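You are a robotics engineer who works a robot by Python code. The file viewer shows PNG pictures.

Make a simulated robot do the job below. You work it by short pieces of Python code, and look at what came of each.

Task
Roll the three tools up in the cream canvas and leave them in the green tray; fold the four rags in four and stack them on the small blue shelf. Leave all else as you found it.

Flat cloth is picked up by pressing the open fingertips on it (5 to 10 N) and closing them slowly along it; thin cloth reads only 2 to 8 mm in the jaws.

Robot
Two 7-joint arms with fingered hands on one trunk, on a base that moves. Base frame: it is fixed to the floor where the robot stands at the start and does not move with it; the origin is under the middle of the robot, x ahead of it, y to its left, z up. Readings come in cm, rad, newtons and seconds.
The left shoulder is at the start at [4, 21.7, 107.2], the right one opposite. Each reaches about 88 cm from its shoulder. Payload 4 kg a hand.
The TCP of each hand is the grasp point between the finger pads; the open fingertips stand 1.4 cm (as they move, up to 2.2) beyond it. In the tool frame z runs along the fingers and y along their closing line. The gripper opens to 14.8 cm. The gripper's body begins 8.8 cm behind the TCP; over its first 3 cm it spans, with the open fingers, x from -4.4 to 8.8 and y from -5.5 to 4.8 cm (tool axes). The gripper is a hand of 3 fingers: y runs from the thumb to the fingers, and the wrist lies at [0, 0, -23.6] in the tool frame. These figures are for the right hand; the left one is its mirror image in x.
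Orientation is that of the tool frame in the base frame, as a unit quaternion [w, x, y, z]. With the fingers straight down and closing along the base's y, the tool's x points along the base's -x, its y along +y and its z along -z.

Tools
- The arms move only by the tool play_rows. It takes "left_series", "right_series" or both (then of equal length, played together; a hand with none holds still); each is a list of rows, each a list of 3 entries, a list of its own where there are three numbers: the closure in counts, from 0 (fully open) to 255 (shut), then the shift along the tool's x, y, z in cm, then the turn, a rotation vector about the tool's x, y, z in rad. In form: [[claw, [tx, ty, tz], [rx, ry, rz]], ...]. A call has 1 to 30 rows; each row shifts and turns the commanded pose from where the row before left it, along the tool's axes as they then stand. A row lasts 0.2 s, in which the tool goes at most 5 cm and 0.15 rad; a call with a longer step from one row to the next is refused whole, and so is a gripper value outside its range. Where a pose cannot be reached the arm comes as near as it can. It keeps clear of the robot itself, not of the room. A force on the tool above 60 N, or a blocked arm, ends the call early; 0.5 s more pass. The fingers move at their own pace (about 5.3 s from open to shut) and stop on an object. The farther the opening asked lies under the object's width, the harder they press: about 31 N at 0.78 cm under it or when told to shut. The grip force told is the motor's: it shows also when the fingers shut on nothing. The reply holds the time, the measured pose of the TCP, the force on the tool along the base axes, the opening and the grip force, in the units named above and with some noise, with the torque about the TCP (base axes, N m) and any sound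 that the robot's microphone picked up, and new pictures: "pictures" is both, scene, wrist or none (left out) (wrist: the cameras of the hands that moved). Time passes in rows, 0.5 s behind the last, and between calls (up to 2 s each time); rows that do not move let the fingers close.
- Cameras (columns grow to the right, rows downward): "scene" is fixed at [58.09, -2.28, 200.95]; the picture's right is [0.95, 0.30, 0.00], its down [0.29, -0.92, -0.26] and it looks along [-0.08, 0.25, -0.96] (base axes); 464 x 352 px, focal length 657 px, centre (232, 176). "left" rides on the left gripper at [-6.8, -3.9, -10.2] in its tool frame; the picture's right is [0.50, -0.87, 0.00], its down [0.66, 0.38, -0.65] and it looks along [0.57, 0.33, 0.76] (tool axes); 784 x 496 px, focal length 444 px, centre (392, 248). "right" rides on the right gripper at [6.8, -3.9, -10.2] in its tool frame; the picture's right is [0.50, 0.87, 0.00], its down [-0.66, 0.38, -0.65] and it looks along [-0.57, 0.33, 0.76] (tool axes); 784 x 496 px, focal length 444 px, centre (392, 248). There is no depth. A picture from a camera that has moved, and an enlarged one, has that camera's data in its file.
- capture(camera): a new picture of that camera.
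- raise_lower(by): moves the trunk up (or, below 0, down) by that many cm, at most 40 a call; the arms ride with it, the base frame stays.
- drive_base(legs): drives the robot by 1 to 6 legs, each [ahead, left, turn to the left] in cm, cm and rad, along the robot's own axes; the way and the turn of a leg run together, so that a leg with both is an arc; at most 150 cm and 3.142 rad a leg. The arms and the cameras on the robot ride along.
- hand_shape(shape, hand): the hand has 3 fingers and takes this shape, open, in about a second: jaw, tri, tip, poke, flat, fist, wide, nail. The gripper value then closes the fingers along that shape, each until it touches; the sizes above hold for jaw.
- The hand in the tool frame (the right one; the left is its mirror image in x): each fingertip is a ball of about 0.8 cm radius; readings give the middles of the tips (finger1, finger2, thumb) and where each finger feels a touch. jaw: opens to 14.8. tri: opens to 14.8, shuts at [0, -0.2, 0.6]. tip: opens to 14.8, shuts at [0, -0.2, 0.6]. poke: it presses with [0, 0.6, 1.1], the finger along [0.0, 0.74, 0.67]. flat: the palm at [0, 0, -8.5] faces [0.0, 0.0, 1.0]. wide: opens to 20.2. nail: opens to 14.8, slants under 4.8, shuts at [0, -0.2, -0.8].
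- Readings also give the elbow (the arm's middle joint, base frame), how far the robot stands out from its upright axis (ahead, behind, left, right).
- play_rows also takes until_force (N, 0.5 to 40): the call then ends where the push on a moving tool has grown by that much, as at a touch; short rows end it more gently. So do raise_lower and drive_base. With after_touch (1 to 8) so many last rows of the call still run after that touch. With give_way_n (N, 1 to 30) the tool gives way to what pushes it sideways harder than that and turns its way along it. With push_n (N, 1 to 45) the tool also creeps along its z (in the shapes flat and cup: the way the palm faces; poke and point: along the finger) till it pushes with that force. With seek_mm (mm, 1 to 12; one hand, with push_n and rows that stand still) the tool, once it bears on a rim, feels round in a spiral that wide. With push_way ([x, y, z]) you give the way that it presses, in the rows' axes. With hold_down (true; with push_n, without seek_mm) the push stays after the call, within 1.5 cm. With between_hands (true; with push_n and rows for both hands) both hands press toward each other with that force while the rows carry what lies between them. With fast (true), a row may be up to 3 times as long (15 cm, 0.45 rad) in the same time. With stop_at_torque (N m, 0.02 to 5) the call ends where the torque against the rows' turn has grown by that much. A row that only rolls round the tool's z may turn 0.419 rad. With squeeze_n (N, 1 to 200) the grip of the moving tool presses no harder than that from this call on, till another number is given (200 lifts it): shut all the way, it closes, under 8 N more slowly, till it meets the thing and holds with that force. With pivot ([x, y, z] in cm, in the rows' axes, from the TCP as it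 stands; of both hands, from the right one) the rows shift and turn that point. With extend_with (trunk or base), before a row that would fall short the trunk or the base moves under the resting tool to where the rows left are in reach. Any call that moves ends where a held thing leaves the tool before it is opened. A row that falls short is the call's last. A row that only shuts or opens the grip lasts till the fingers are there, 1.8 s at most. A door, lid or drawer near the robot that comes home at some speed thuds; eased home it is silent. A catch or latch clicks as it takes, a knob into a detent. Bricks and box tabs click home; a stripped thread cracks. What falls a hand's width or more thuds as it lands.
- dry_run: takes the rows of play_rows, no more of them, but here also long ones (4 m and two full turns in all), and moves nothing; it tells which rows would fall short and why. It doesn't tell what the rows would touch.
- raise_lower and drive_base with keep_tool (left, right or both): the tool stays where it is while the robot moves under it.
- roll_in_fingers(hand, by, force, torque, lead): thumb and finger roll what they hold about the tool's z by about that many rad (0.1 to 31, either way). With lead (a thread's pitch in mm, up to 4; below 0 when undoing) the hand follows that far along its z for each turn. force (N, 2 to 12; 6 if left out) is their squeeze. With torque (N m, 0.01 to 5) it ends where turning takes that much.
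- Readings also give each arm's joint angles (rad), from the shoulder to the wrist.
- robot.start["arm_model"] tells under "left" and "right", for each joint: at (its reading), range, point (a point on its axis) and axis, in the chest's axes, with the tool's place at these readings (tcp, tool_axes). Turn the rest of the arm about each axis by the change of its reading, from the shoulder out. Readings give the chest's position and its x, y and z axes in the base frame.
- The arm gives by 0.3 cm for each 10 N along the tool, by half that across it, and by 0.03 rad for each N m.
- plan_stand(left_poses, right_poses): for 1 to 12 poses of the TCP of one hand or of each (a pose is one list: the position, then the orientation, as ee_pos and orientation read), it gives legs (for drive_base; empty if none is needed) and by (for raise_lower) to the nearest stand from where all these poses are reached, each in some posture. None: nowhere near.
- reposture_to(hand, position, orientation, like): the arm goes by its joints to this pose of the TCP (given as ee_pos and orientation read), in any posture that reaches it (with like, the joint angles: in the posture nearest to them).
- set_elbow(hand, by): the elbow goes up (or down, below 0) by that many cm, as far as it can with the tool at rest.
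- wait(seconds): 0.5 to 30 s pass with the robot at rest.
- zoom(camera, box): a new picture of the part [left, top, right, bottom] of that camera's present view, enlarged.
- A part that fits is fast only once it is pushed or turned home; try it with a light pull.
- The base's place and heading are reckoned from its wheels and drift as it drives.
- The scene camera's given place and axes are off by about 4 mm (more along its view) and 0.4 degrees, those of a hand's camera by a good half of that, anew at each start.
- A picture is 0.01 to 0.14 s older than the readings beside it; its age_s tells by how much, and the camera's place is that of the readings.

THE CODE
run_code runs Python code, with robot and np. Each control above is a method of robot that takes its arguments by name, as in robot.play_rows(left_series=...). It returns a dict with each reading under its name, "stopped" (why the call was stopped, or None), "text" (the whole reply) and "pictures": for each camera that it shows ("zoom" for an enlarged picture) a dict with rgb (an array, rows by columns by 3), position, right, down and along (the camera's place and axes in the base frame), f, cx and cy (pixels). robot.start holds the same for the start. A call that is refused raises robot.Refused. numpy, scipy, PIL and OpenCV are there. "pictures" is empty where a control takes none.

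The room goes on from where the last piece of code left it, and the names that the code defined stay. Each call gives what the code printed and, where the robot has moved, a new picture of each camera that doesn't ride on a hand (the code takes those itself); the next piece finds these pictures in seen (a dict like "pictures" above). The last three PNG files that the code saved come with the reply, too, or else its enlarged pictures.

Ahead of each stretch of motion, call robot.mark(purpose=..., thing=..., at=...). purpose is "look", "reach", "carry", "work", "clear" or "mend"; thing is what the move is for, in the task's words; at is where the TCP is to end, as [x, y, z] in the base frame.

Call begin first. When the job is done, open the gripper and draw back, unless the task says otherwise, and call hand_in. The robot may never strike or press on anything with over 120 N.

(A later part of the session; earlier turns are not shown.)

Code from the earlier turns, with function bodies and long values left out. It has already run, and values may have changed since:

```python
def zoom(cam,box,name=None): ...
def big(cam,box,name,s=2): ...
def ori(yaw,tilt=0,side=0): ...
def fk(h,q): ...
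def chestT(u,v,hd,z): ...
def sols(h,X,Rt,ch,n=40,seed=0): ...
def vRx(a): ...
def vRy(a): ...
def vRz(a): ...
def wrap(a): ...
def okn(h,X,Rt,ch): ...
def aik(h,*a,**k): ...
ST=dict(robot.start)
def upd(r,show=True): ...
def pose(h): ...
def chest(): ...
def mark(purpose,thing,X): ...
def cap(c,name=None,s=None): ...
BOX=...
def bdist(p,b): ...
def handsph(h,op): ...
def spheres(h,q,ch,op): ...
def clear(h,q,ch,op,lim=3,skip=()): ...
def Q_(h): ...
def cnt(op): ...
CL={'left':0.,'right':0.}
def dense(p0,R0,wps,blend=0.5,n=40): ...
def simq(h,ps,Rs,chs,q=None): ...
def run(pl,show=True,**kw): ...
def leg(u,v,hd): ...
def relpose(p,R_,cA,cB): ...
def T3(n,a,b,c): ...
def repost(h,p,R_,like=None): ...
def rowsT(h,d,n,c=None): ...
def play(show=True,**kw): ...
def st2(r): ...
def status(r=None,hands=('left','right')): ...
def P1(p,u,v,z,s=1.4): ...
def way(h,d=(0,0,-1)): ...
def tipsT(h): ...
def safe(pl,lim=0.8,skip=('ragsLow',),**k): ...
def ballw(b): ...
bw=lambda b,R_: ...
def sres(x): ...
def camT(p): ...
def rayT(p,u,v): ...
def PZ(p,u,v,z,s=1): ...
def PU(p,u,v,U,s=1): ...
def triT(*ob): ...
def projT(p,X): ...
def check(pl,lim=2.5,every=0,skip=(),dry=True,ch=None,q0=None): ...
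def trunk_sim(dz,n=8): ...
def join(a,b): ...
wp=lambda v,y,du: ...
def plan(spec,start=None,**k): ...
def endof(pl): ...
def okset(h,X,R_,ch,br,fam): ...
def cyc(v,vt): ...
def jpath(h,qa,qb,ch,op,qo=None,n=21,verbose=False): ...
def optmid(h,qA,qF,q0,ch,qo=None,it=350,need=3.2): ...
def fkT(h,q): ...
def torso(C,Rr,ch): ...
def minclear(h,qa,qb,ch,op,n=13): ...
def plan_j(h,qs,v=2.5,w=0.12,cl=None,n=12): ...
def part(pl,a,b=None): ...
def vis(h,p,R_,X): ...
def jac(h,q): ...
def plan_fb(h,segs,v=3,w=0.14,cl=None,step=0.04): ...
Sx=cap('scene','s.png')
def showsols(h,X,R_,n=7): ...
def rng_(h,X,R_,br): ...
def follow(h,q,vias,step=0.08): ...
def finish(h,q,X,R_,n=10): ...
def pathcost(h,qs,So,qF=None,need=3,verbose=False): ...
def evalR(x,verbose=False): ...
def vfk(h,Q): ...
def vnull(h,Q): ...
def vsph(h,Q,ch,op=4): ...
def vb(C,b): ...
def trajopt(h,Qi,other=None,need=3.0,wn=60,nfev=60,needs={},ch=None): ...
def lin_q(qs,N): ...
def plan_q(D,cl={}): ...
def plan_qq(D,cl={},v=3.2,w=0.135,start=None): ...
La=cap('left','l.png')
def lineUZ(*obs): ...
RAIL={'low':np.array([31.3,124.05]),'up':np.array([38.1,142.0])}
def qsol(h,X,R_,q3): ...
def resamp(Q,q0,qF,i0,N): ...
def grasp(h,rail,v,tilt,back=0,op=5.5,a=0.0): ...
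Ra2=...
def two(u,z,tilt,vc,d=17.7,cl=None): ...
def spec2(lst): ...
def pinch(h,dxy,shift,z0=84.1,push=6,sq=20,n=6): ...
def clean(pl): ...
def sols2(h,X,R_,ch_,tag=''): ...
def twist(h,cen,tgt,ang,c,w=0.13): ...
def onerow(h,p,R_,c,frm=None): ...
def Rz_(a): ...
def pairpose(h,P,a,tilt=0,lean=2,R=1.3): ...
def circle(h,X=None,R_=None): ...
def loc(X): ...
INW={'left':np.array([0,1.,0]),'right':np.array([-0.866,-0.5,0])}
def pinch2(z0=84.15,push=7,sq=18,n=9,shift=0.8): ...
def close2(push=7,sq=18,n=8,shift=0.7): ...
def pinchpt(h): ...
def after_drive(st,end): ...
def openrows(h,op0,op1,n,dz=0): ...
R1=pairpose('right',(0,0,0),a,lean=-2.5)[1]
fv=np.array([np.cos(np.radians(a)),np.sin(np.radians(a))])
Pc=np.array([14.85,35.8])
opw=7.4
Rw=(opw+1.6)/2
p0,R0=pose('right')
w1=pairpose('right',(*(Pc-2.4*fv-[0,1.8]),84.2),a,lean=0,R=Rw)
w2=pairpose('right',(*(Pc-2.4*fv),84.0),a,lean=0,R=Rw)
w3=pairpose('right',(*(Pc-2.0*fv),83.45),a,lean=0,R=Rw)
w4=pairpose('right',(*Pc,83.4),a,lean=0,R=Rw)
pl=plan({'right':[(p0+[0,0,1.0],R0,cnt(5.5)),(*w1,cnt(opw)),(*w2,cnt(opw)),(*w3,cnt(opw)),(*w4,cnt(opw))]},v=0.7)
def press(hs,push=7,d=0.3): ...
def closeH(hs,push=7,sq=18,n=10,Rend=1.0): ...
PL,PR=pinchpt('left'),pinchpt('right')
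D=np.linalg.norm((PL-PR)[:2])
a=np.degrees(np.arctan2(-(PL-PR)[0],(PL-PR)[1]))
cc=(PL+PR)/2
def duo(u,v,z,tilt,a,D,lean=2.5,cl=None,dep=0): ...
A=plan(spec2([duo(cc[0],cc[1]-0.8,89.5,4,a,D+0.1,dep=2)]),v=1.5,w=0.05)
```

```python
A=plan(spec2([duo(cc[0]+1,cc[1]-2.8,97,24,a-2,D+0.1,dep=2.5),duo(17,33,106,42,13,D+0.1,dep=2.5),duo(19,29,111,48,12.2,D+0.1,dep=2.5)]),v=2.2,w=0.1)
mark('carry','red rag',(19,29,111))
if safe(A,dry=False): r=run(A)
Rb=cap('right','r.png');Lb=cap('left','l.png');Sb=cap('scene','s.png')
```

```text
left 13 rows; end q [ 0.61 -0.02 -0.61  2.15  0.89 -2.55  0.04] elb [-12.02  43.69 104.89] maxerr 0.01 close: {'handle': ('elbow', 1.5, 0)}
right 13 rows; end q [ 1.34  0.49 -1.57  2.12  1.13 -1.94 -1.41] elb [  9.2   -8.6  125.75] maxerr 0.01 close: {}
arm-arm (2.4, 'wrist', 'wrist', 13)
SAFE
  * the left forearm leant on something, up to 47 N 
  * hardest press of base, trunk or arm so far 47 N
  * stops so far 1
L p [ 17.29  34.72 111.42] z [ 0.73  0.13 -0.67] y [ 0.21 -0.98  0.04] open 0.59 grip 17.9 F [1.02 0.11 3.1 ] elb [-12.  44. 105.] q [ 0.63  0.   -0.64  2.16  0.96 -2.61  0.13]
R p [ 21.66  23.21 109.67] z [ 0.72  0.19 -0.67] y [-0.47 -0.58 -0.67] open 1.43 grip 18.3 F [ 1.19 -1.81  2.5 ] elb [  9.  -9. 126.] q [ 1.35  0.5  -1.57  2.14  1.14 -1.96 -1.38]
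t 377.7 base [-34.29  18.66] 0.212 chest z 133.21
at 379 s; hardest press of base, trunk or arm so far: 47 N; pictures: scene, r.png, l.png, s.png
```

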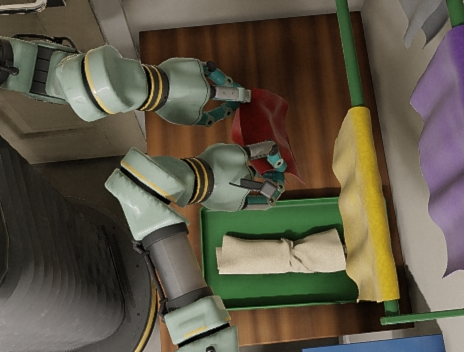

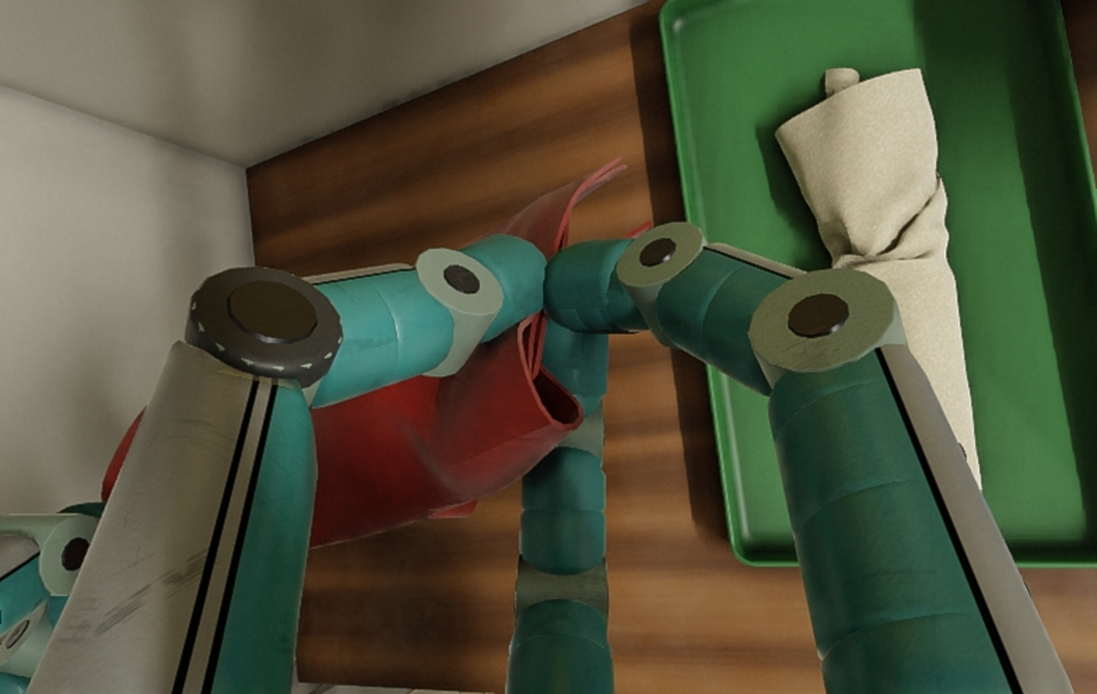

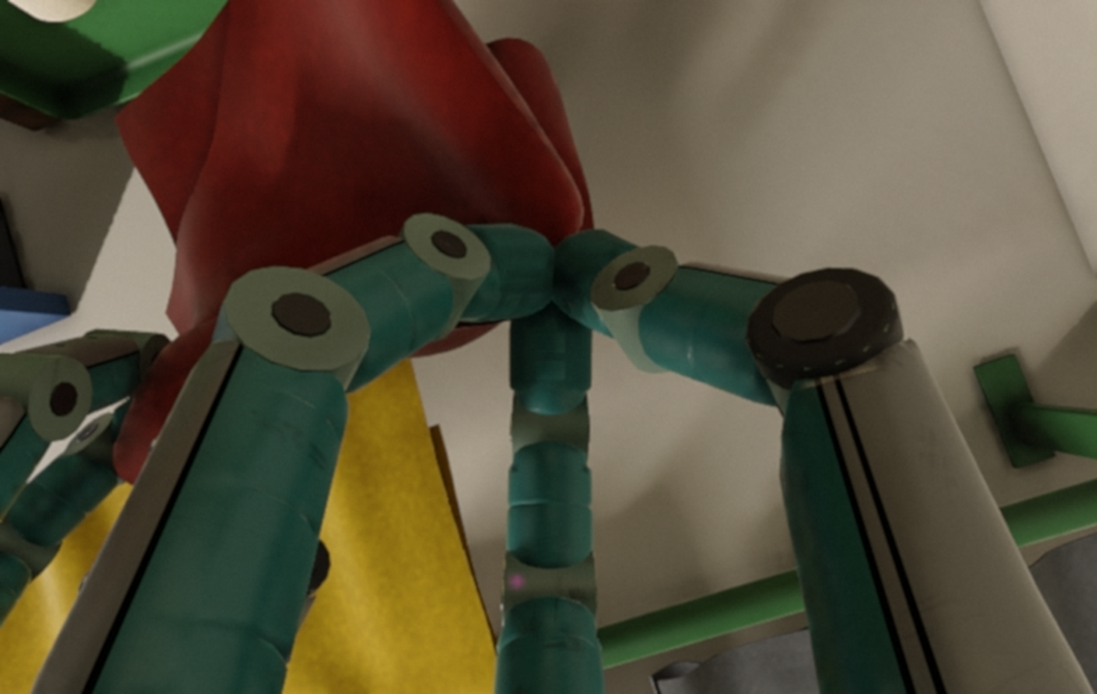

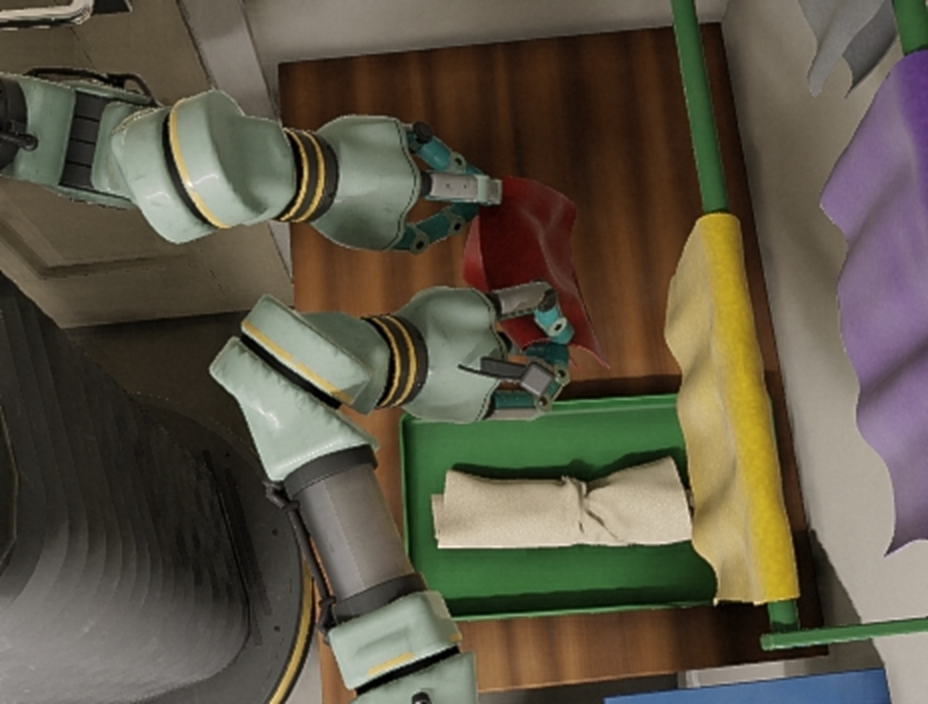

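```python
print([PZ(Sb,px,py,125,2) for px,py in [(762,641),(850,634),(925,628)]],[PZ(Sb,px,py,96,2) for px,py in [(604,698),(880,670)]])
Zh=zoom('scene',[0,0,80,50],'a.png')
BOX['bracket']=([30,-0.8,122.6],[45,0.8,125.4]);BOX['bracketUp']=([36.5,-0.8,140.5],[45,0.8,143.5]);BOX['bracketL']=([30,56.3,122.6],[45,58,125.4]);BOX['bracketLU']=([36.5,56.3,140.5],[45,58,143.5])
BOX['ragsLow']=([28.8,2,109],[34,27,124]);BOX['handle']=([-28,55,95],[-9,62,107]);BOX.pop('right',None)
PL,PR=pinchpt('left'),pinchpt('right');print(PL,PR,np.linalg.norm(PL-PR))
now={h:(*pose(h),255) for h in('left','right')}
for st in [(-31,9,-0.2),(-31,8,-0.25)]:
    c2=chestT(*st,133.2);s0=after_drive(st,now);print('=====',st,s0['left'][0],s0['right'][0])
    B=plan(spec2([duo(25,-9,110.5,48,-5,D+.1,dep=2.5),duo(32,-13.5,110,47,0,D+.1,dep=2.5),duo(37.5,-13.5,108,46,0,D+.1,dep=2.5),duo(32,-13.5,101.5,46,0,D+.1,dep=2.5),duo(27.5,-13.5,99.2,46,0,D+.1,dep=2.5)]),v=3,start=s0)
    sB=check(B,every=3,dry=False,ch=c2,q0={h:Q_(h) for h in now})
```

```text
[array([ 29.57,   0.42, 125.  ]), array([ 34.57,   0.3 , 125.  ]), array([ 38.85,   0.19, 125.  ])] [array([23.29, -1.62, 96.  ]), array([44.83, -1.71, 96.  ])]
[ 17.62  34.54 111.18] [ 21.77  23.55 109.58] 11.854716717694998
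===== (-31, 9, -0.2) [ 22.7    3.09 111.42] [ 22.1   -9.21 109.67]
   0 [ 0.65  0.04 -0.65  2.14  0.96 -2.55  0.11] [  0.3   24.2  105.77] 0.0 {}
   3 [ 0.76 -0.05 -0.77  1.87  0.79 -2.41  0.19] [  2.08  20.14 108.56] 0.0 {}
   6 [ 0.95 -0.11 -0.86  1.46  0.69 -2.13  0.19] [  5.31  17.19 113.96] 0.0 {}
   9 [ 0.98 -0.09 -0.95  1.25  0.63 -1.85  0.13] [  6.14  17.75 114.88] 0.0 {}
   12 [ 0.81 -0.07 -1.01  1.43  0.55 -1.95  0.25] [  2.59  18.89 109.62] 0.0 {}
left 13 rows; end q [ 0.78 -0.07 -1.01  1.46  0.54 -1.97  0.27] elb [  1.86  19.01 108.8 ] maxerr 0.0 close: {}
   0 [ 1.34  0.48 -1.57  2.1   1.13 -1.92 -1.42] [ -2.43 -33.45 125.75] 0.02 {}
   3 [ 1.34  0.63 -1.54  1.96  0.99 -1.51 -1.84] [ -5.88 -37.84 126.26] 0.0 {}
   6 [ 1.36  0.62 -1.54  1.62  1.04 -1.12 -2.3 ] [ -5.47 -37.62 127.09] 0.0 {}
   9 [ 1.31  0.53 -1.55  1.39  1.01 -0.96 -2.44] [ -3.81 -34.97 124.84] 0.0 {}
   12 [ 1.17  0.64 -1.55  1.61  0.8  -1.01 -2.24] [ -7.69 -37.75 121.25] 0.0 {'shelf': ('fing', 2.2)}
right 13 rows; end q [ 1.14  0.66 -1.55  1.66  0.77 -1.03 -2.21] elb [ -8.46 -38.24 120.77] maxerr 0.02 close: {'shelf': ('fing', 1.5, 13)}
arm-arm (2.4, 'wrist', 'wrist', 5)
===== (-31, 8, -0.25) [ 22.33  -0.59 111.42] [ 21.12 -12.84 109.67]
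   0 [ 0.65  0.04 -0.65  2.14  0.96 -2.55  0.11] [  1.02  21.62 105.77] 0.0 {}
   3 [ 0.76 -0.03 -0.74  1.85  0.78 -2.42  0.21] [  3.05  18.5  108.6 ] 0.0 {}
   6 [ 0.95 -0.04 -0.83  1.45  0.7  -2.09  0.17] [  6.81  16.78 114.07] 0.0 {}
   9 [ 0.9  -0.01 -0.92  1.4   0.62 -1.93  0.18] [  5.85  18.07 112.04] 0.0 {}
   12 [ 0.75 -0.01 -0.97  1.55  0.55 -2.03  0.28] [  2.34  18.85 107.77] 0.0 {}
left 12 rows; end q [ 0.75 -0.01 -0.97  1.55  0.55 -2.03  0.28] elb [  2.34  18.85 107.77] maxerr 0.0 close: {}
   0 [ 1.34  0.48 -1.57  2.1   1.13 -1.92 -1.42] [ -4.59 -35.82 125.75] 0.02 {}
   3 [ 1.35  0.56 -1.54  1.86  0.99 -1.41 -1.96] [ -6.42 -38.16 126.24] 0.0 {}
   6 [ 1.37  0.49 -1.54  1.46  1.07 -1.05 -2.4 ] [ -4.66 -36.25 126.81] 0.0 {}
   9 [ 1.27  0.47 -1.56  1.4   0.95 -0.96 -2.4 ] [ -5.04 -35.46 123.39] 0.0 {}
   12 [ 1.15  0.58 -1.55  1.61  0.78 -1.03 -2.23] [ -8.68 -38.13 120.39] 0.0 {'shelf': ('fing', 1.5)}
right 12 rows; end q [ 1.15  0.58 -1.55  1.61  0.78 -1.03 -2.23] elb [ -8.68 -38.13 120.39] maxerr 0.02 close: {'shelf': ('fing', 1.5, 12)}
arm-arm (2.3, 'wrist', 'wrist', 1)
at 379 s; hardest press of base, trunk or arm so far: 47 N; pictures: a.png
```

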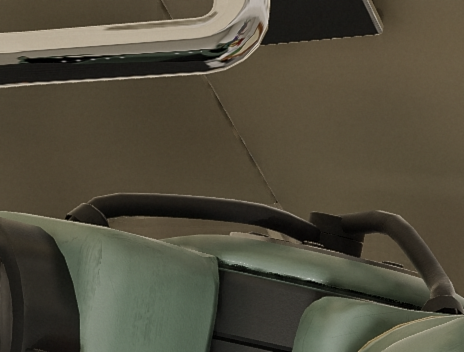

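```python
lg=leg(-31,9,-0.2); print(lg)
mark('carry','red rag',(22.4,-3,110.5))
r=upd(robot.drive_base(legs=[lg]))
Rb=cap('right','r.png');Lb=cap('left','l.png');Sb=cap('scene','s.png')
```

```text
[3.254420385879509, -9.743397071845335, -0.4115742720413042]
  * hardest press of base, trunk or arm so far 47 N
  * stops so far 1
L p [ 22.43   3.   111.43] z [ 0.72 -0.17 -0.67] y [-0.19 -0.98  0.04] open 0.59 grip 18.6 F [ 0.54 -1.53  3.7 ] elb [ -0.  23. 105.] q [ 0.64  0.   -0.64  2.16  0.96 -2.61  0.13]
R p [ 21.88  -9.3  109.66] z [ 0.74 -0.12 -0.67] y [-0.66 -0.35 -0.67] open 1.43 grip 18.3 F [ 1.06 -1.86  1.9 ] elb [ -2. -33. 126.] q [ 1.35  0.5  -1.57  2.14  1.14 -1.96 -1.38]
t 380.8 base [-31.33   9.36] -0.191 chest z 133.21
at 381 s; hardest press of base, trunk or arm so far: 47 N; pictures: scene, r.png, l.png, s.png
```

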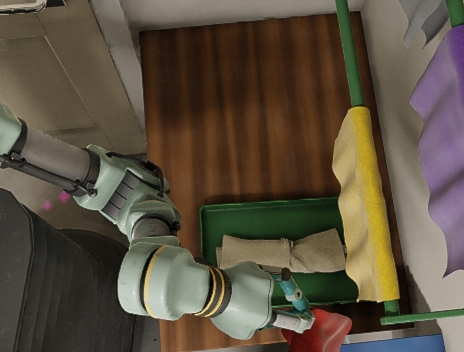

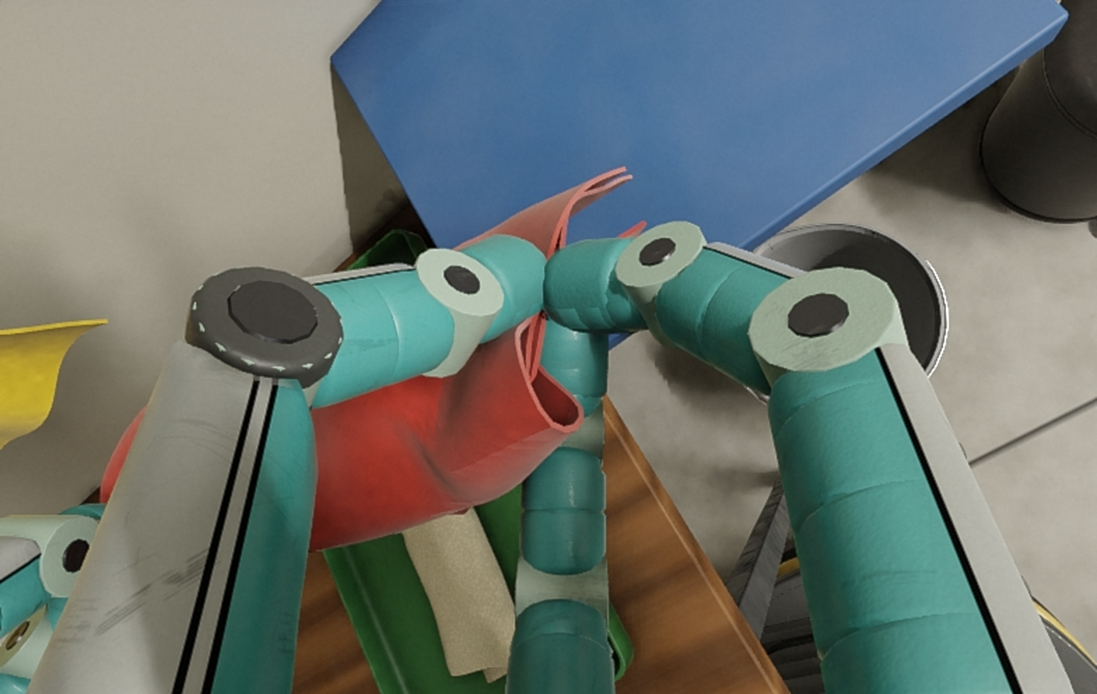

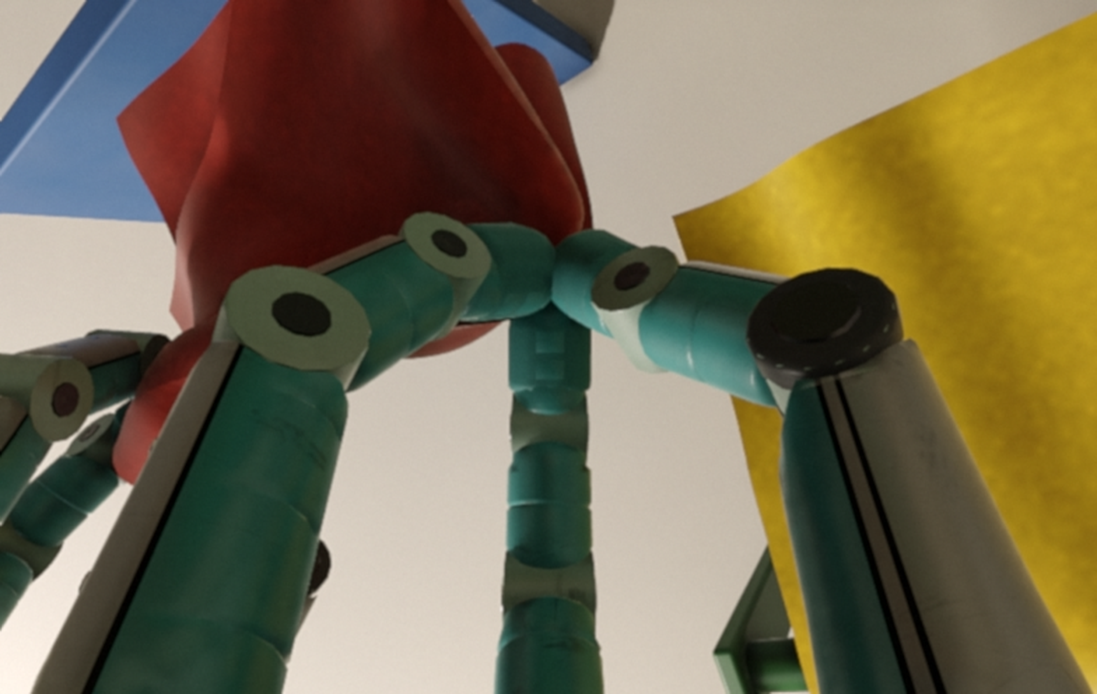

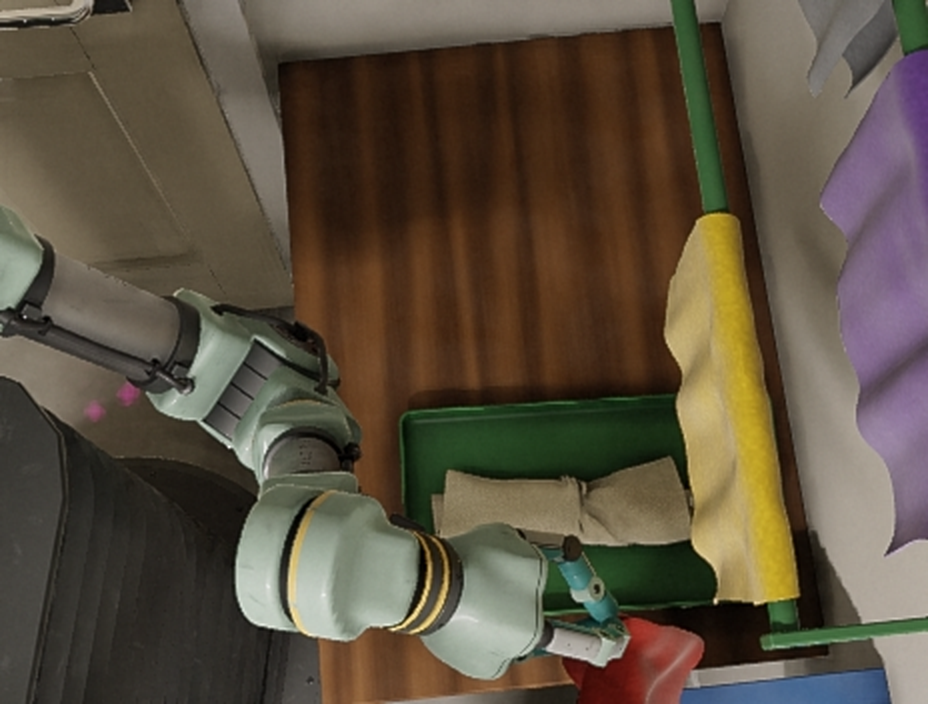

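```python
print('back-left',triT((Rb,332,60,1.4),(Lb,594,64,1.4)),triT((Rb,332,60,1.4),(Sb,880,670,2)),triT((Lb,594,64,1.4),(Sb,880,670,2)))
for z in (95,96): print(z,PZ(Rb,1068,12,z,1.4),PZ(Rb,760,240,z,1.4),PZ(Rb,332,60,z,1.4),PZ(Rb,432,245,z,1.4),PZ(Lb,0,175,z,1.4),PZ(Lb,140,0,z,1.4))
print('rail end',triT((Lb,716,655,1.4),(Sb,762,641,2)),'yellow corner',triT((Lb,673,216,1.4),(Rb,107,321,1.4)),PZ(Sb,716,601,109.3,2))
print('near inner corner',triT((Lb,118,120,1.4),(Rb,647,222,1.4)),'alt',triT((Lb,118,120,1.4),(Rb,628,172,1.4)))
print('far fold corner',triT((Lb,530,45,1.4),(Sb,702,645,2)))
```

```text
back-left (array([45.97, -1.49, 95.43]), [0.02, 0.02]) (array([44.75, -1.84, 96.5 ]), [0.14, 0.14]) (array([44.98, -1.46, 95.84]), [0.27, 0.27])
95 [ 24.18 -26.14  95.  ] [ 23.8  -13.82  95.  ] [46.47 -1.28 95.  ] [33.42 -1.02 95.  ] [ 24.11 -22.62  95.  ] [24.28 -9.19 95.  ]
96 [ 23.94 -25.65  96.  ] [ 23.58 -13.79  96.  ] [45.39 -1.72 96.  ] [32.84 -1.48 96.  ] [ 23.4  -20.83  96.  ] [23.56 -8.15 96.  ]
rail end (array([ 30.11,   0.51, 122.62]), [0.02, 0.02]) yellow corner (array([ 30.92,   4.01, 108.89]), [0.03, 0.03]) [ 30.4    3.92 109.3 ]
near inner corner (array([ 24.77, -11.28,  98.84]), [1.2, 1.2]) alt (array([ 25.93, -11.9 ,  98.75]), [2.04, 2.04])
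far fold corner (array([ 30.47,   1.46, 101.37]), [0.1, 0.1])
at 381 s; hardest press of base, trunk or arm so far: 47 N; pictures: none, as the robot has not moved
```

```python
BOX['shelf']=([23.4,-26.2,93],[45,-1.5,95.7]);ZS=95.7
def duo(u,v,z,tilt,a,D,lean=2.5,cl=None,dep=(0,0)):
    e=np.array([-np.sin(np.radians(a)),np.cos(np.radians(a)),0]);c=np.array([u,v,z]);dn=Rz_(a)@np.array([dep[0],0,-dep[1]])
    return {'left':(*pairpose('left',c+e*D/2,a,tilt,lean,0.9),cl),'right':(*pairpose('right',c-e*D/2+dn,a,tilt,lean,0.9),cl)}
D1=11.3
B1=plan(spec2([duo(24,-9,111,46,-5,D1,dep=(1.7,1.7)),duo(31,-13.5,110.5,41,0,D1,dep=(1.5,1.8)),duo(37.3,-13.5,108.3,38,0,D1,dep=(1.3,1.9))]),v=2.4,w=0.1)
B2=plan(spec2([duo(34,-13.5,103.5,38,0,D1,dep=(1.7,1.4)),duo(30.5,-13.5,99.9,38,0,D1,dep=(2.1,0.6)),duo(27.2,-13.5,ZS+2.2,38,0,D1,dep=(2.3,0))]),v=1.5,start=endof(B1))
mark('carry','red rag',(27.5,-13.5,98))
if safe(join(B1,B2),dry=True,lim=0.5):
    r=run(B1);Rb=cap('right','r.png');Lb=cap('left','l.png')
```

```text
left 21 rows; end q [ 0.79 -0.11 -0.93  1.41  0.66 -2.01  0.22] elb [  2.07  18.23 109.17] maxerr 0.02 close: {'bracket': ('body', 2.5, 10)}
right 21 rows; end q [ 1.22  0.64 -1.55  1.6   1.04 -1.1  -2.35] elb [ -6.65 -37.61 122.58] maxerr 0.01 close: {}
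dry: ['every row is in reach']
arm-arm (2.3, 'wrist', 'wrist', 0)
SAFE
  * hardest press of base, trunk or arm so far 47 N
  * stops so far 1
L p [ 36.95  -7.25 108.76] z [ 0.62 -0.03 -0.79] y [ 0.   -1.    0.04] open 0.59 grip 18.4 F [ 0.87 -1.02  3.3 ] elb [  8.  16. 119.] q [ 1.09 -0.15 -0.8   1.12  0.77 -1.94  0.03]
R p [ 38.27 -19.54 106.85] z [ 0.62  0.04 -0.79] y [-0.68 -0.48 -0.56] open 1.43 grip 17.8 F [ 0.06 -1.65  2.7 ] elb [ -2. -33. 128.] q [ 1.4   0.48 -1.5   1.26  1.34 -1.12 -2.63]
t 384.3 base [-31.33   9.37] -0.191 chest z 133.22
at 384 s; hardest press of base, trunk or arm so far: 47 N; pictures: scene, r.png, l.png
```

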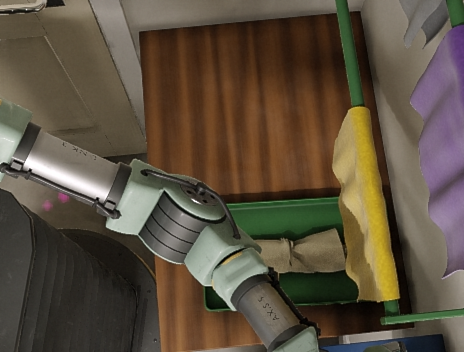

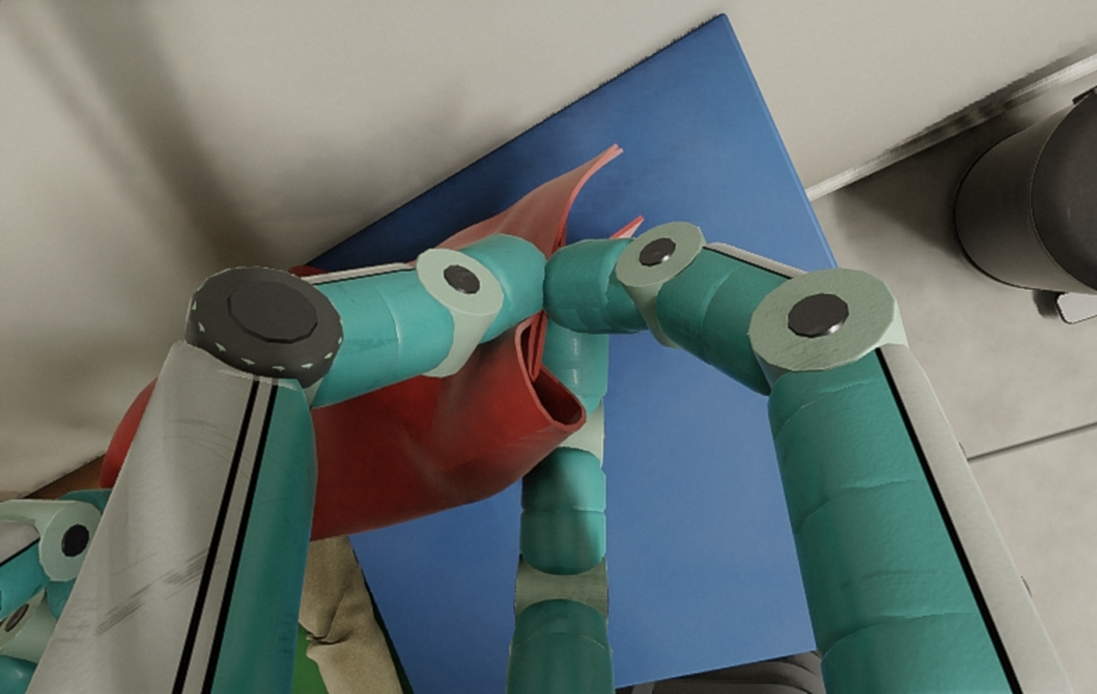

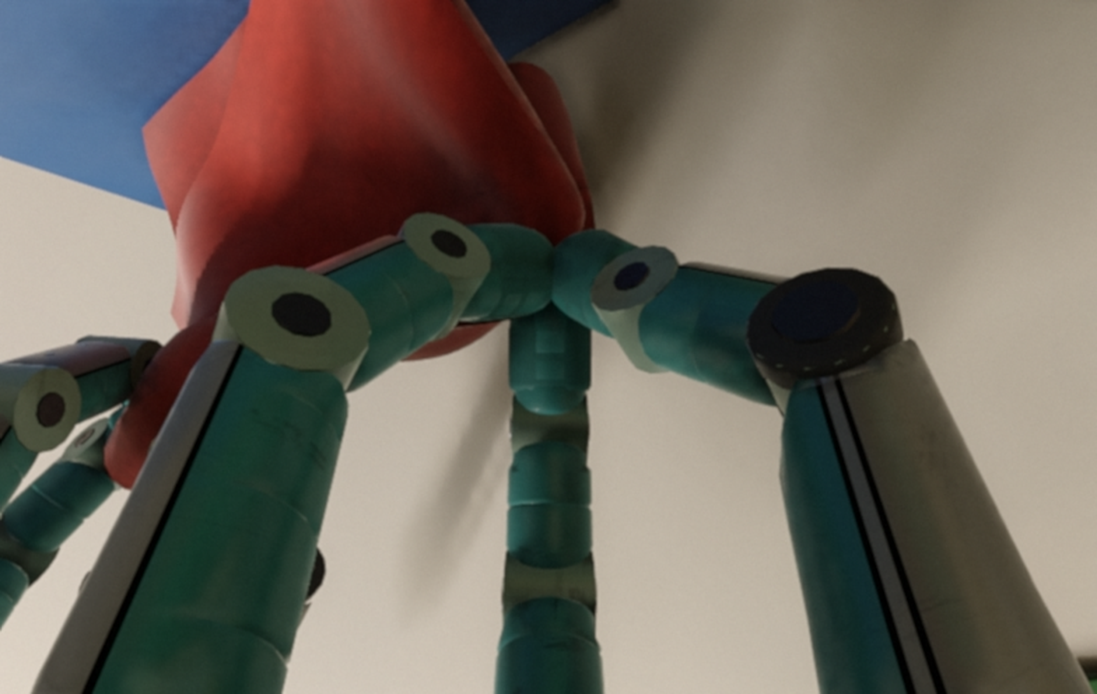

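```python
print([PZ(Rb,724,14,z,1.4) for z in(95,96)],[PZ(Rb,810,652,z,1.4) for z in(95,96)],[PZ(Rb,352,538,z,1.4) for z in(95,96)])
r=run(B2,until_force=6)
Rb=cap('right','r.png');Lb=cap('left','l.png')
```

```text
[array([ 46.09, -25.56,  95.  ]), array([ 45.72, -25.5 ,  96.  ])] [array([ 23.22, -19.46,  95.  ]), array([ 23.81, -19.65,  96.  ])] [array([33.08, -0.94, 95.  ]), array([33.26, -1.9 , 96.  ])]
  * hardest press of base, trunk or arm so far 47 N
  * stops so far 1
L p [26.8  -7.13 98.34] z [ 0.62 -0.03 -0.79] y [ 0.   -1.    0.04] open 0.59 grip 17.9 F [ 0.75 -0.54  3.  ] elb [  2.  19. 109.] q [ 0.77 -0.11 -0.92  1.44  0.65 -2.04  0.22]
R p [ 29.13 -19.61  98.37] z [ 0.62  0.04 -0.79] y [-0.68 -0.48 -0.56] open 1.43 grip 18.1 F [ 0.98 -1.28  2.7 ] elb [ -7. -38. 123.] q [ 1.22  0.65 -1.53  1.63  1.04 -1.11 -2.34]
t 390.7 base [-31.33   9.37] -0.191 chest z 133.21
at 391 s; hardest press of base, trunk or arm so far: 47 N; pictures: scene, r.png, l.png
```

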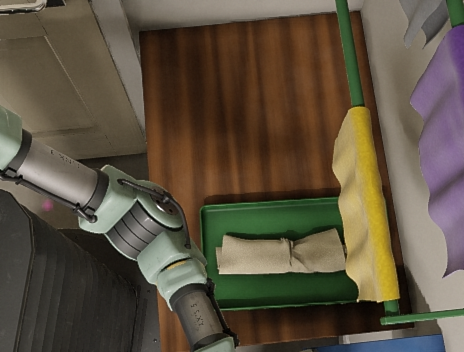

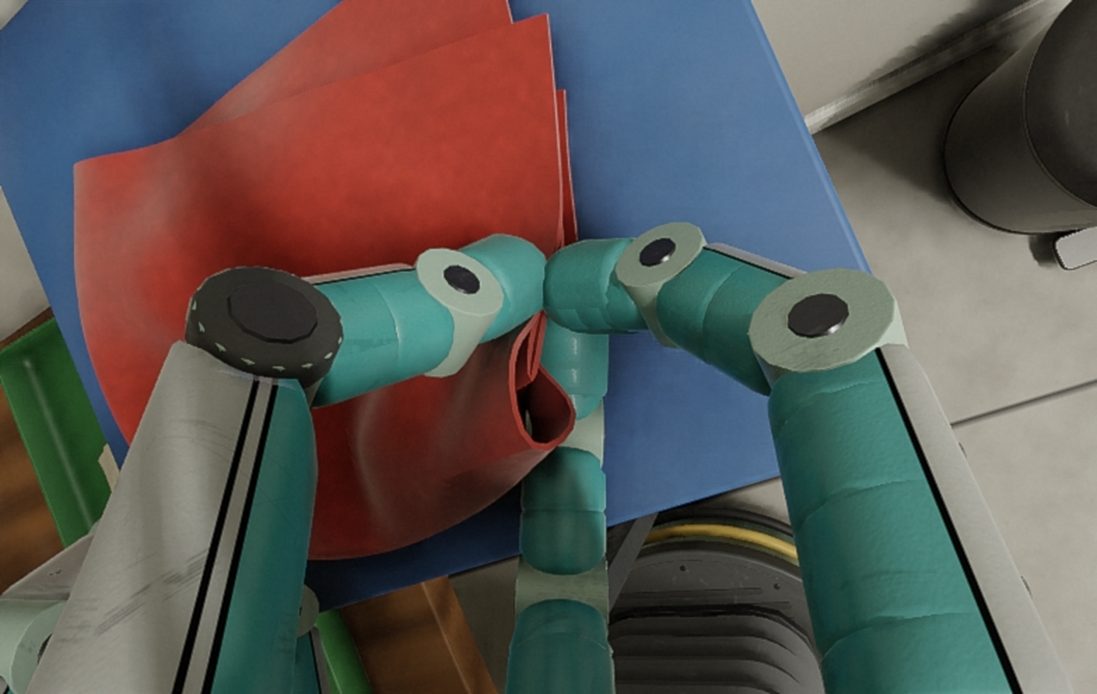

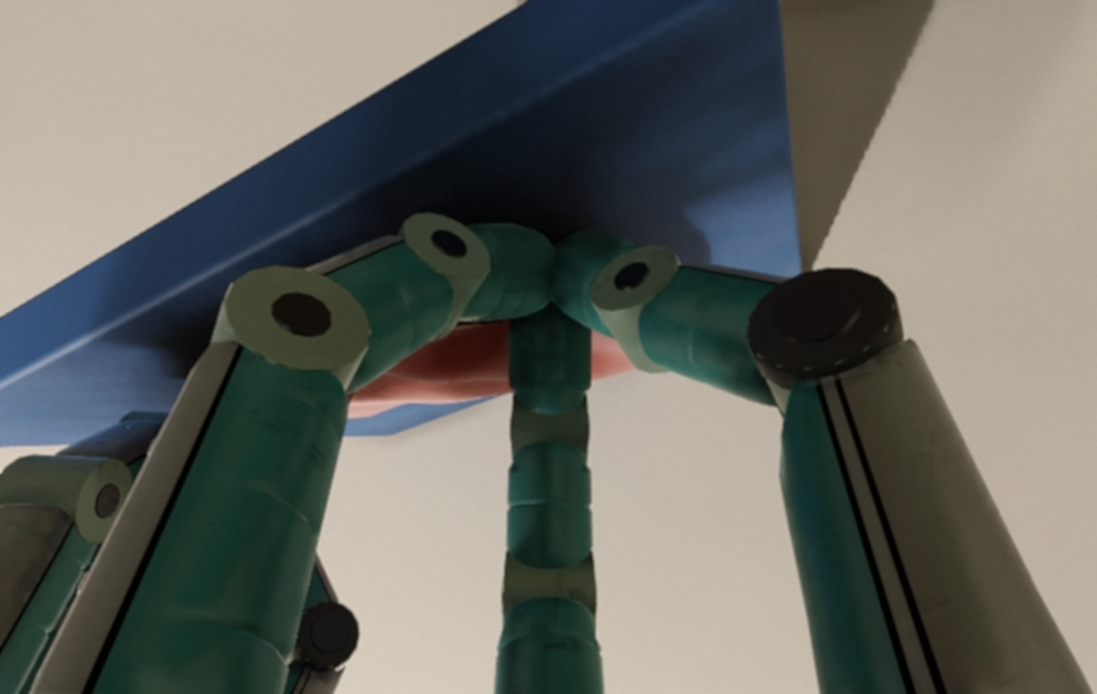

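```python
mark('clear','red rag',(21,-12,104))
c=cnt(2.8)
r=play(left_series=[[c,[0,0,-0.1],[0,0,0]]]*4,right_series=[[c,[0,0,-0.1],[0,0,0]]]*4,show=False)
pL,RL_=pose('left');pR,RR_=pose('right')
pl=plan({'left':[(pL+[-3.5,0.3,1.2],RL_),(pL+[-6,2,6],RL_)],'right':[(pR+[-4.5,-0.2,1.0],RR_),(pR+[-7,1,7],RR_)]},v=1.3)
if safe(pl,dry=False): r=run(pl)
Rb=cap('right','r.png');Lb=cap('left','l.png')
```

```text
left 10 rows; end q [ 0.62 -0.21 -0.75  1.77  0.74 -2.52  0.29] elb [ -2.96  15.76 105.95] maxerr 0.01 close: {}
right 10 rows; end q [ 1.31  0.79 -1.52  2.    1.16 -1.38 -2.11] elb [ -9.72 -41.49 126.17] maxerr 0.02 close: {}
arm-arm (2.9, 'wrist', 'wrist', 0)
SAFE
  * hardest press of base, trunk or arm so far 47 N
  * stops so far 1
L p [ 20.57  -5.1  104.64] z [ 0.62 -0.03 -0.79] y [ 0.   -1.    0.04] open 2.82 grip 0.2 F [ 1.3  -0.01  3.3 ] elb [ -3.  16. 106.] q [ 0.62 -0.22 -0.74  1.79  0.74 -2.55  0.29]
R p [ 21.87 -18.51 105.71] z [ 0.62  0.04 -0.79] y [-0.68 -0.48 -0.56] open 2.94 grip 0.0 F [ 0.36 -2.22  1.5 ] elb [-10. -41. 126.] q [ 1.32  0.8  -1.53  2.02  1.16 -1.39 -2.09]
t 394.5 base [-31.33   9.37] -0.191 chest z 133.17
at 394 s; hardest press of base, trunk or arm so far: 47 N; pictures: scene, r.png, l.png
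```

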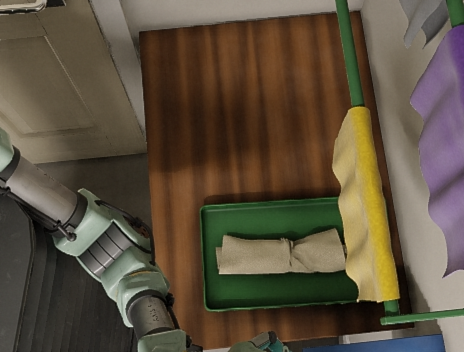

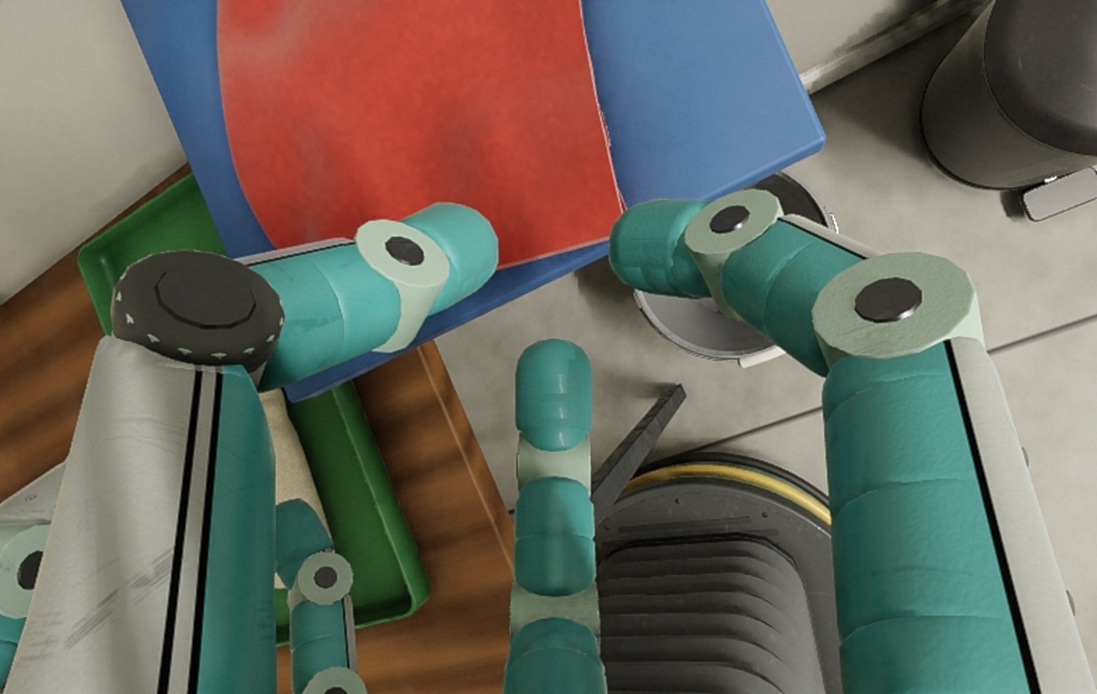

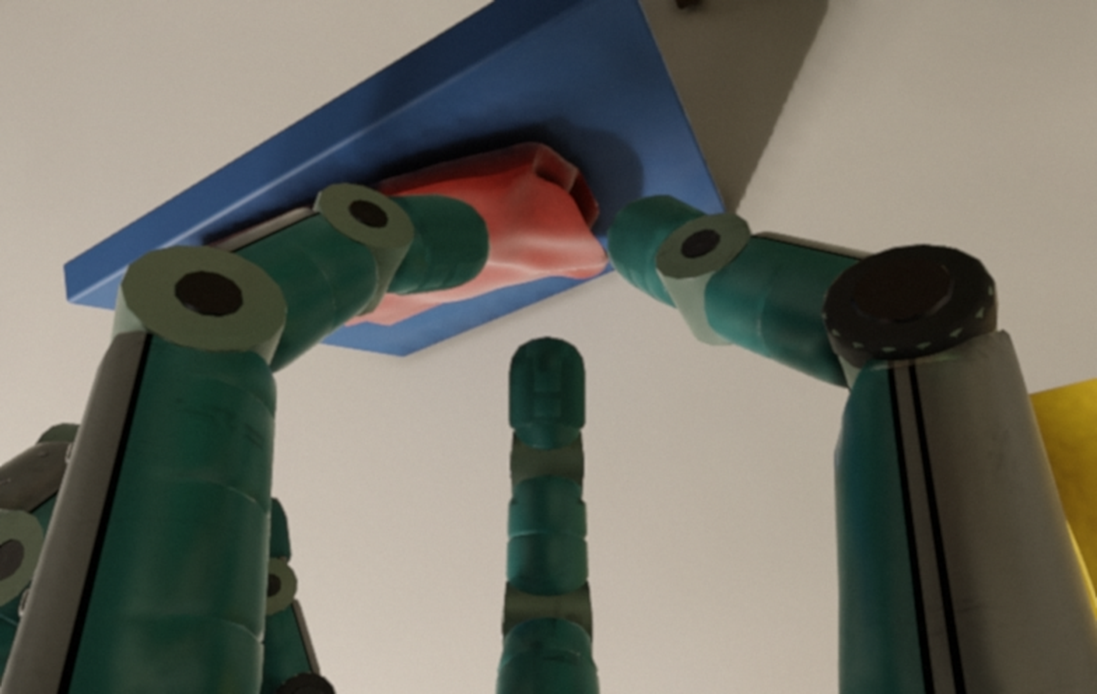

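```python
print('red',[PZ(Rb,px,py,96.2,1.4)[:2] for px,py in [(622,240),(500,267),(280,250),(218,60),(583,0)]],triT((Lb,540,145,1.4),(Rb,285,262,1.4)))
print('yellow flaps',PU(R1,428,535,30.9,1.4),PU(R1,415,592,32.8,1.4),PU(La,708,683,32.6,1.4),PU(Ra2,879,120,32,1.4),PZ(Ra2,879,120,109.2,1.4))
ch=chest()
def grasp(h,rail,v,tilt,back=0,op=5.5,a=0.0,yaw=180):
    R_=ori(yaw,tilt);c=np.array([RAIL[rail][0],v,RAIL[rail][1]]);Rr=(op+1.6)/2
    return c-(0.58+a+back)*R_[:,2]+Rr/4*R_[:,1],R_
for tl_ in(45,55):
    X,R_=grasp('left','low',23.3,tl_,3.8);print(tl_);circle('left',X,R_)
cT=chestT(-31.3,9.4,0.3,133.2)
for X,R_ in [((10,49.4,84.3),ori(180,38)),((24,49.4,100),ori(180,46))]:
    Q,E=aik('left',X,R_,cT,q3=np.linspace(-1.0,0.6,9));g=(Q[:,5]<0)&(Q[:,1]<1.5);print(X)
    for q,e_ in zip(Q[g],E[g]): print('  ',q,e_)
```

```text
red [array([ 23.82, -18.59]), array([ 24.92, -13.93]), array([29.94, -4.72]), array([38.47, -5.6 ]), array([ 31.76, -20.61])] (array([28.62, -5.88, 96.67]), [0.71, 0.71])
Traceback (most recent call last):
  File "code189", line 2, in <module>
    print('yellow flaps',PU(R1,428,535,30.9,1.4),PU(R1,415,592,32.8,1.4),PU(La,708,683,32.6,1.4),PU(Ra2,879,120,32,1.4),PZ(Ra2,879,120,109.2,1.4))
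                         ~~^^^^^^^^^^^^^^^^^^^^^
  File "code63", line 21, in PU
    o,d=rayT(p,u/s,v/s);return o+d*(U-o[0])/d[0]
        ~~~~^^^^^^^^^^^
  File "code63", line 17, in rayT
    o,R_=camT(p);d=R_@np.array([(u-p['cx'])/p['f'],(v-p['cy'])/p['f'],1]);return o,d/np.linalg.norm(d)
         ~~~~^^^
  File "code63", line 14, in camT
    if abs(p['position'][2]-200.95)<0.01: return SC
           ~^^^^^^^^^^^^
IndexError: only integers, slices (`:`), ellipsis (`...`), numpy.newaxis (`None`) and integer or boolean arrays are valid indices
at 394 s; hardest press of base, trunk or arm so far: 47 N; pictures: none, as the robot has not moved
```

```python
print('yellow back-left',[PU(La,708,683,u,1.4) for u in(32.3,33)],'front-left',[PU(Ra2,879,120,u,1.4) for u in(31,32,33)],PZ(Sx,690,238,109.5,2))
ch=chest()
def grasp(h,rail,v,tilt,back=0,op=5.5,a=0.0,yaw=180):
    R_=ori(yaw,tilt);c=np.array([RAIL[rail][0],v,RAIL[rail][1]]);Rr=(op+1.6)/2
    return c-(0.58+a+back)*R_[:,2]+Rr/4*R_[:,1],R_
for tl_ in(45,55):
    X,R_=grasp('left','low',23.3,tl_,3.8);print(tl_);circle('left',X,R_)
cT=chestT(-31.3,9.4,0.3,133.2)
for X,R_ in [((10,49.4,84.3),ori(180,38)),((24,49.4,100),ori(180,46))]:
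    Q,E=aik('left',X,R_,cT,q3=np.linspace(-1.0,0.6,9));g=(Q[:,5]<0)&(Q[:,1]<1.5);print(X)
    for q,e_ in zip(Q[g],E[g]): print('  ',q,e_)
```

```text
yellow back-left [array([ 32.3 ,  27.03, 113.04]), array([ 33.  ,  26.44, 112.44])] front-left [array([ 31.  ,  26.7 , 109.08]), array([ 32.  ,  26.89, 106.16]), array([ 33.  ,  27.07, 103.25])] [ 32.49  30.26 109.5 ]
45
   [ 1.42  0.8  -1.    2.17  1.83 -2.4  -0.98] [  8.44  48.28 130.9 ]
   [ 1.35  0.77 -0.9   2.17  1.88 -2.52 -0.94] [  8.79  47.35 129.1 ]
   [ 1.29  0.72 -0.8   2.17  1.95 -2.67 -0.88] [  9.11  46.2  127.24]
55
   [ 1.32  0.82 -1.    2.31  1.58 -2.38 -0.95] [  7.72  48.96 128.23]
   [ 1.25  0.79 -0.9   2.31  1.61 -2.47 -0.95] [  7.9   48.06 126.34]
   [ 1.18  0.74 -0.8   2.31  1.66 -2.58 -0.94] [  8.04  46.92 124.37]
   [ 1.11  0.69 -0.7   2.31  1.72 -2.71 -0.91] [  8.15  45.5  122.32]
(10, 49.4, 84.3)
   [ 0.46  0.85 -1.    1.75  0.7  -0.92 -2.23] [-29.36  59.52 110.71]
   [ 0.35  0.79 -0.8   1.75  0.75 -0.99 -2.37] [-30.68  57.6  108.26]
   [ 0.24  0.7  -0.6   1.75  0.79 -1.07 -2.51] [-31.76  54.97 105.62]
   [ 0.16  0.58 -0.4   1.75  0.82 -1.17 -2.67] [-32.38  51.46 102.9 ]
   [ 0.11  0.43 -0.2   1.75  0.83 -1.29 -2.83] [-32.24  46.98 100.34]
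   [ 0.16 -0.1   0.4   1.75  0.75 -1.61  2.91] [-25.32  31.45  97.8 ]
   [ 0.24 -0.24  0.6   1.75  0.69 -1.67  2.72] [-21.61  27.61  99.13]
(24, 49.4, 100)
   [ 0.85  0.73 -1.    1.66  0.96 -1.1  -2.27] [-19.08  59.29 115.56]
   [ 0.74  0.66 -0.8   1.66  0.97 -1.2  -2.37] [-19.46  57.4  112.59]
   [ 0.65  0.57 -0.6   1.66  0.97 -1.31 -2.48] [-19.53  54.79 109.6 ]
   [ 0.57  0.45 -0.4   1.66  0.95 -1.43 -2.6 ] [-19.14  51.32 106.8 ]
   [ 0.52  0.31 -0.2   1.66  0.91 -1.55 -2.73] [-18.16  46.99 104.53]
   [ 0.51  0.14  0.    1.66  0.86 -1.66 -2.88] [-16.5   42.04 103.24]
   [ 0.65 -0.31  0.6   1.66  0.56 -1.8   2.86] [ -9.23  28.82 106.74]
at 394 s; hardest press of base, trunk or arm so far: 47 N; pictures: none, as the robot has not moved
```

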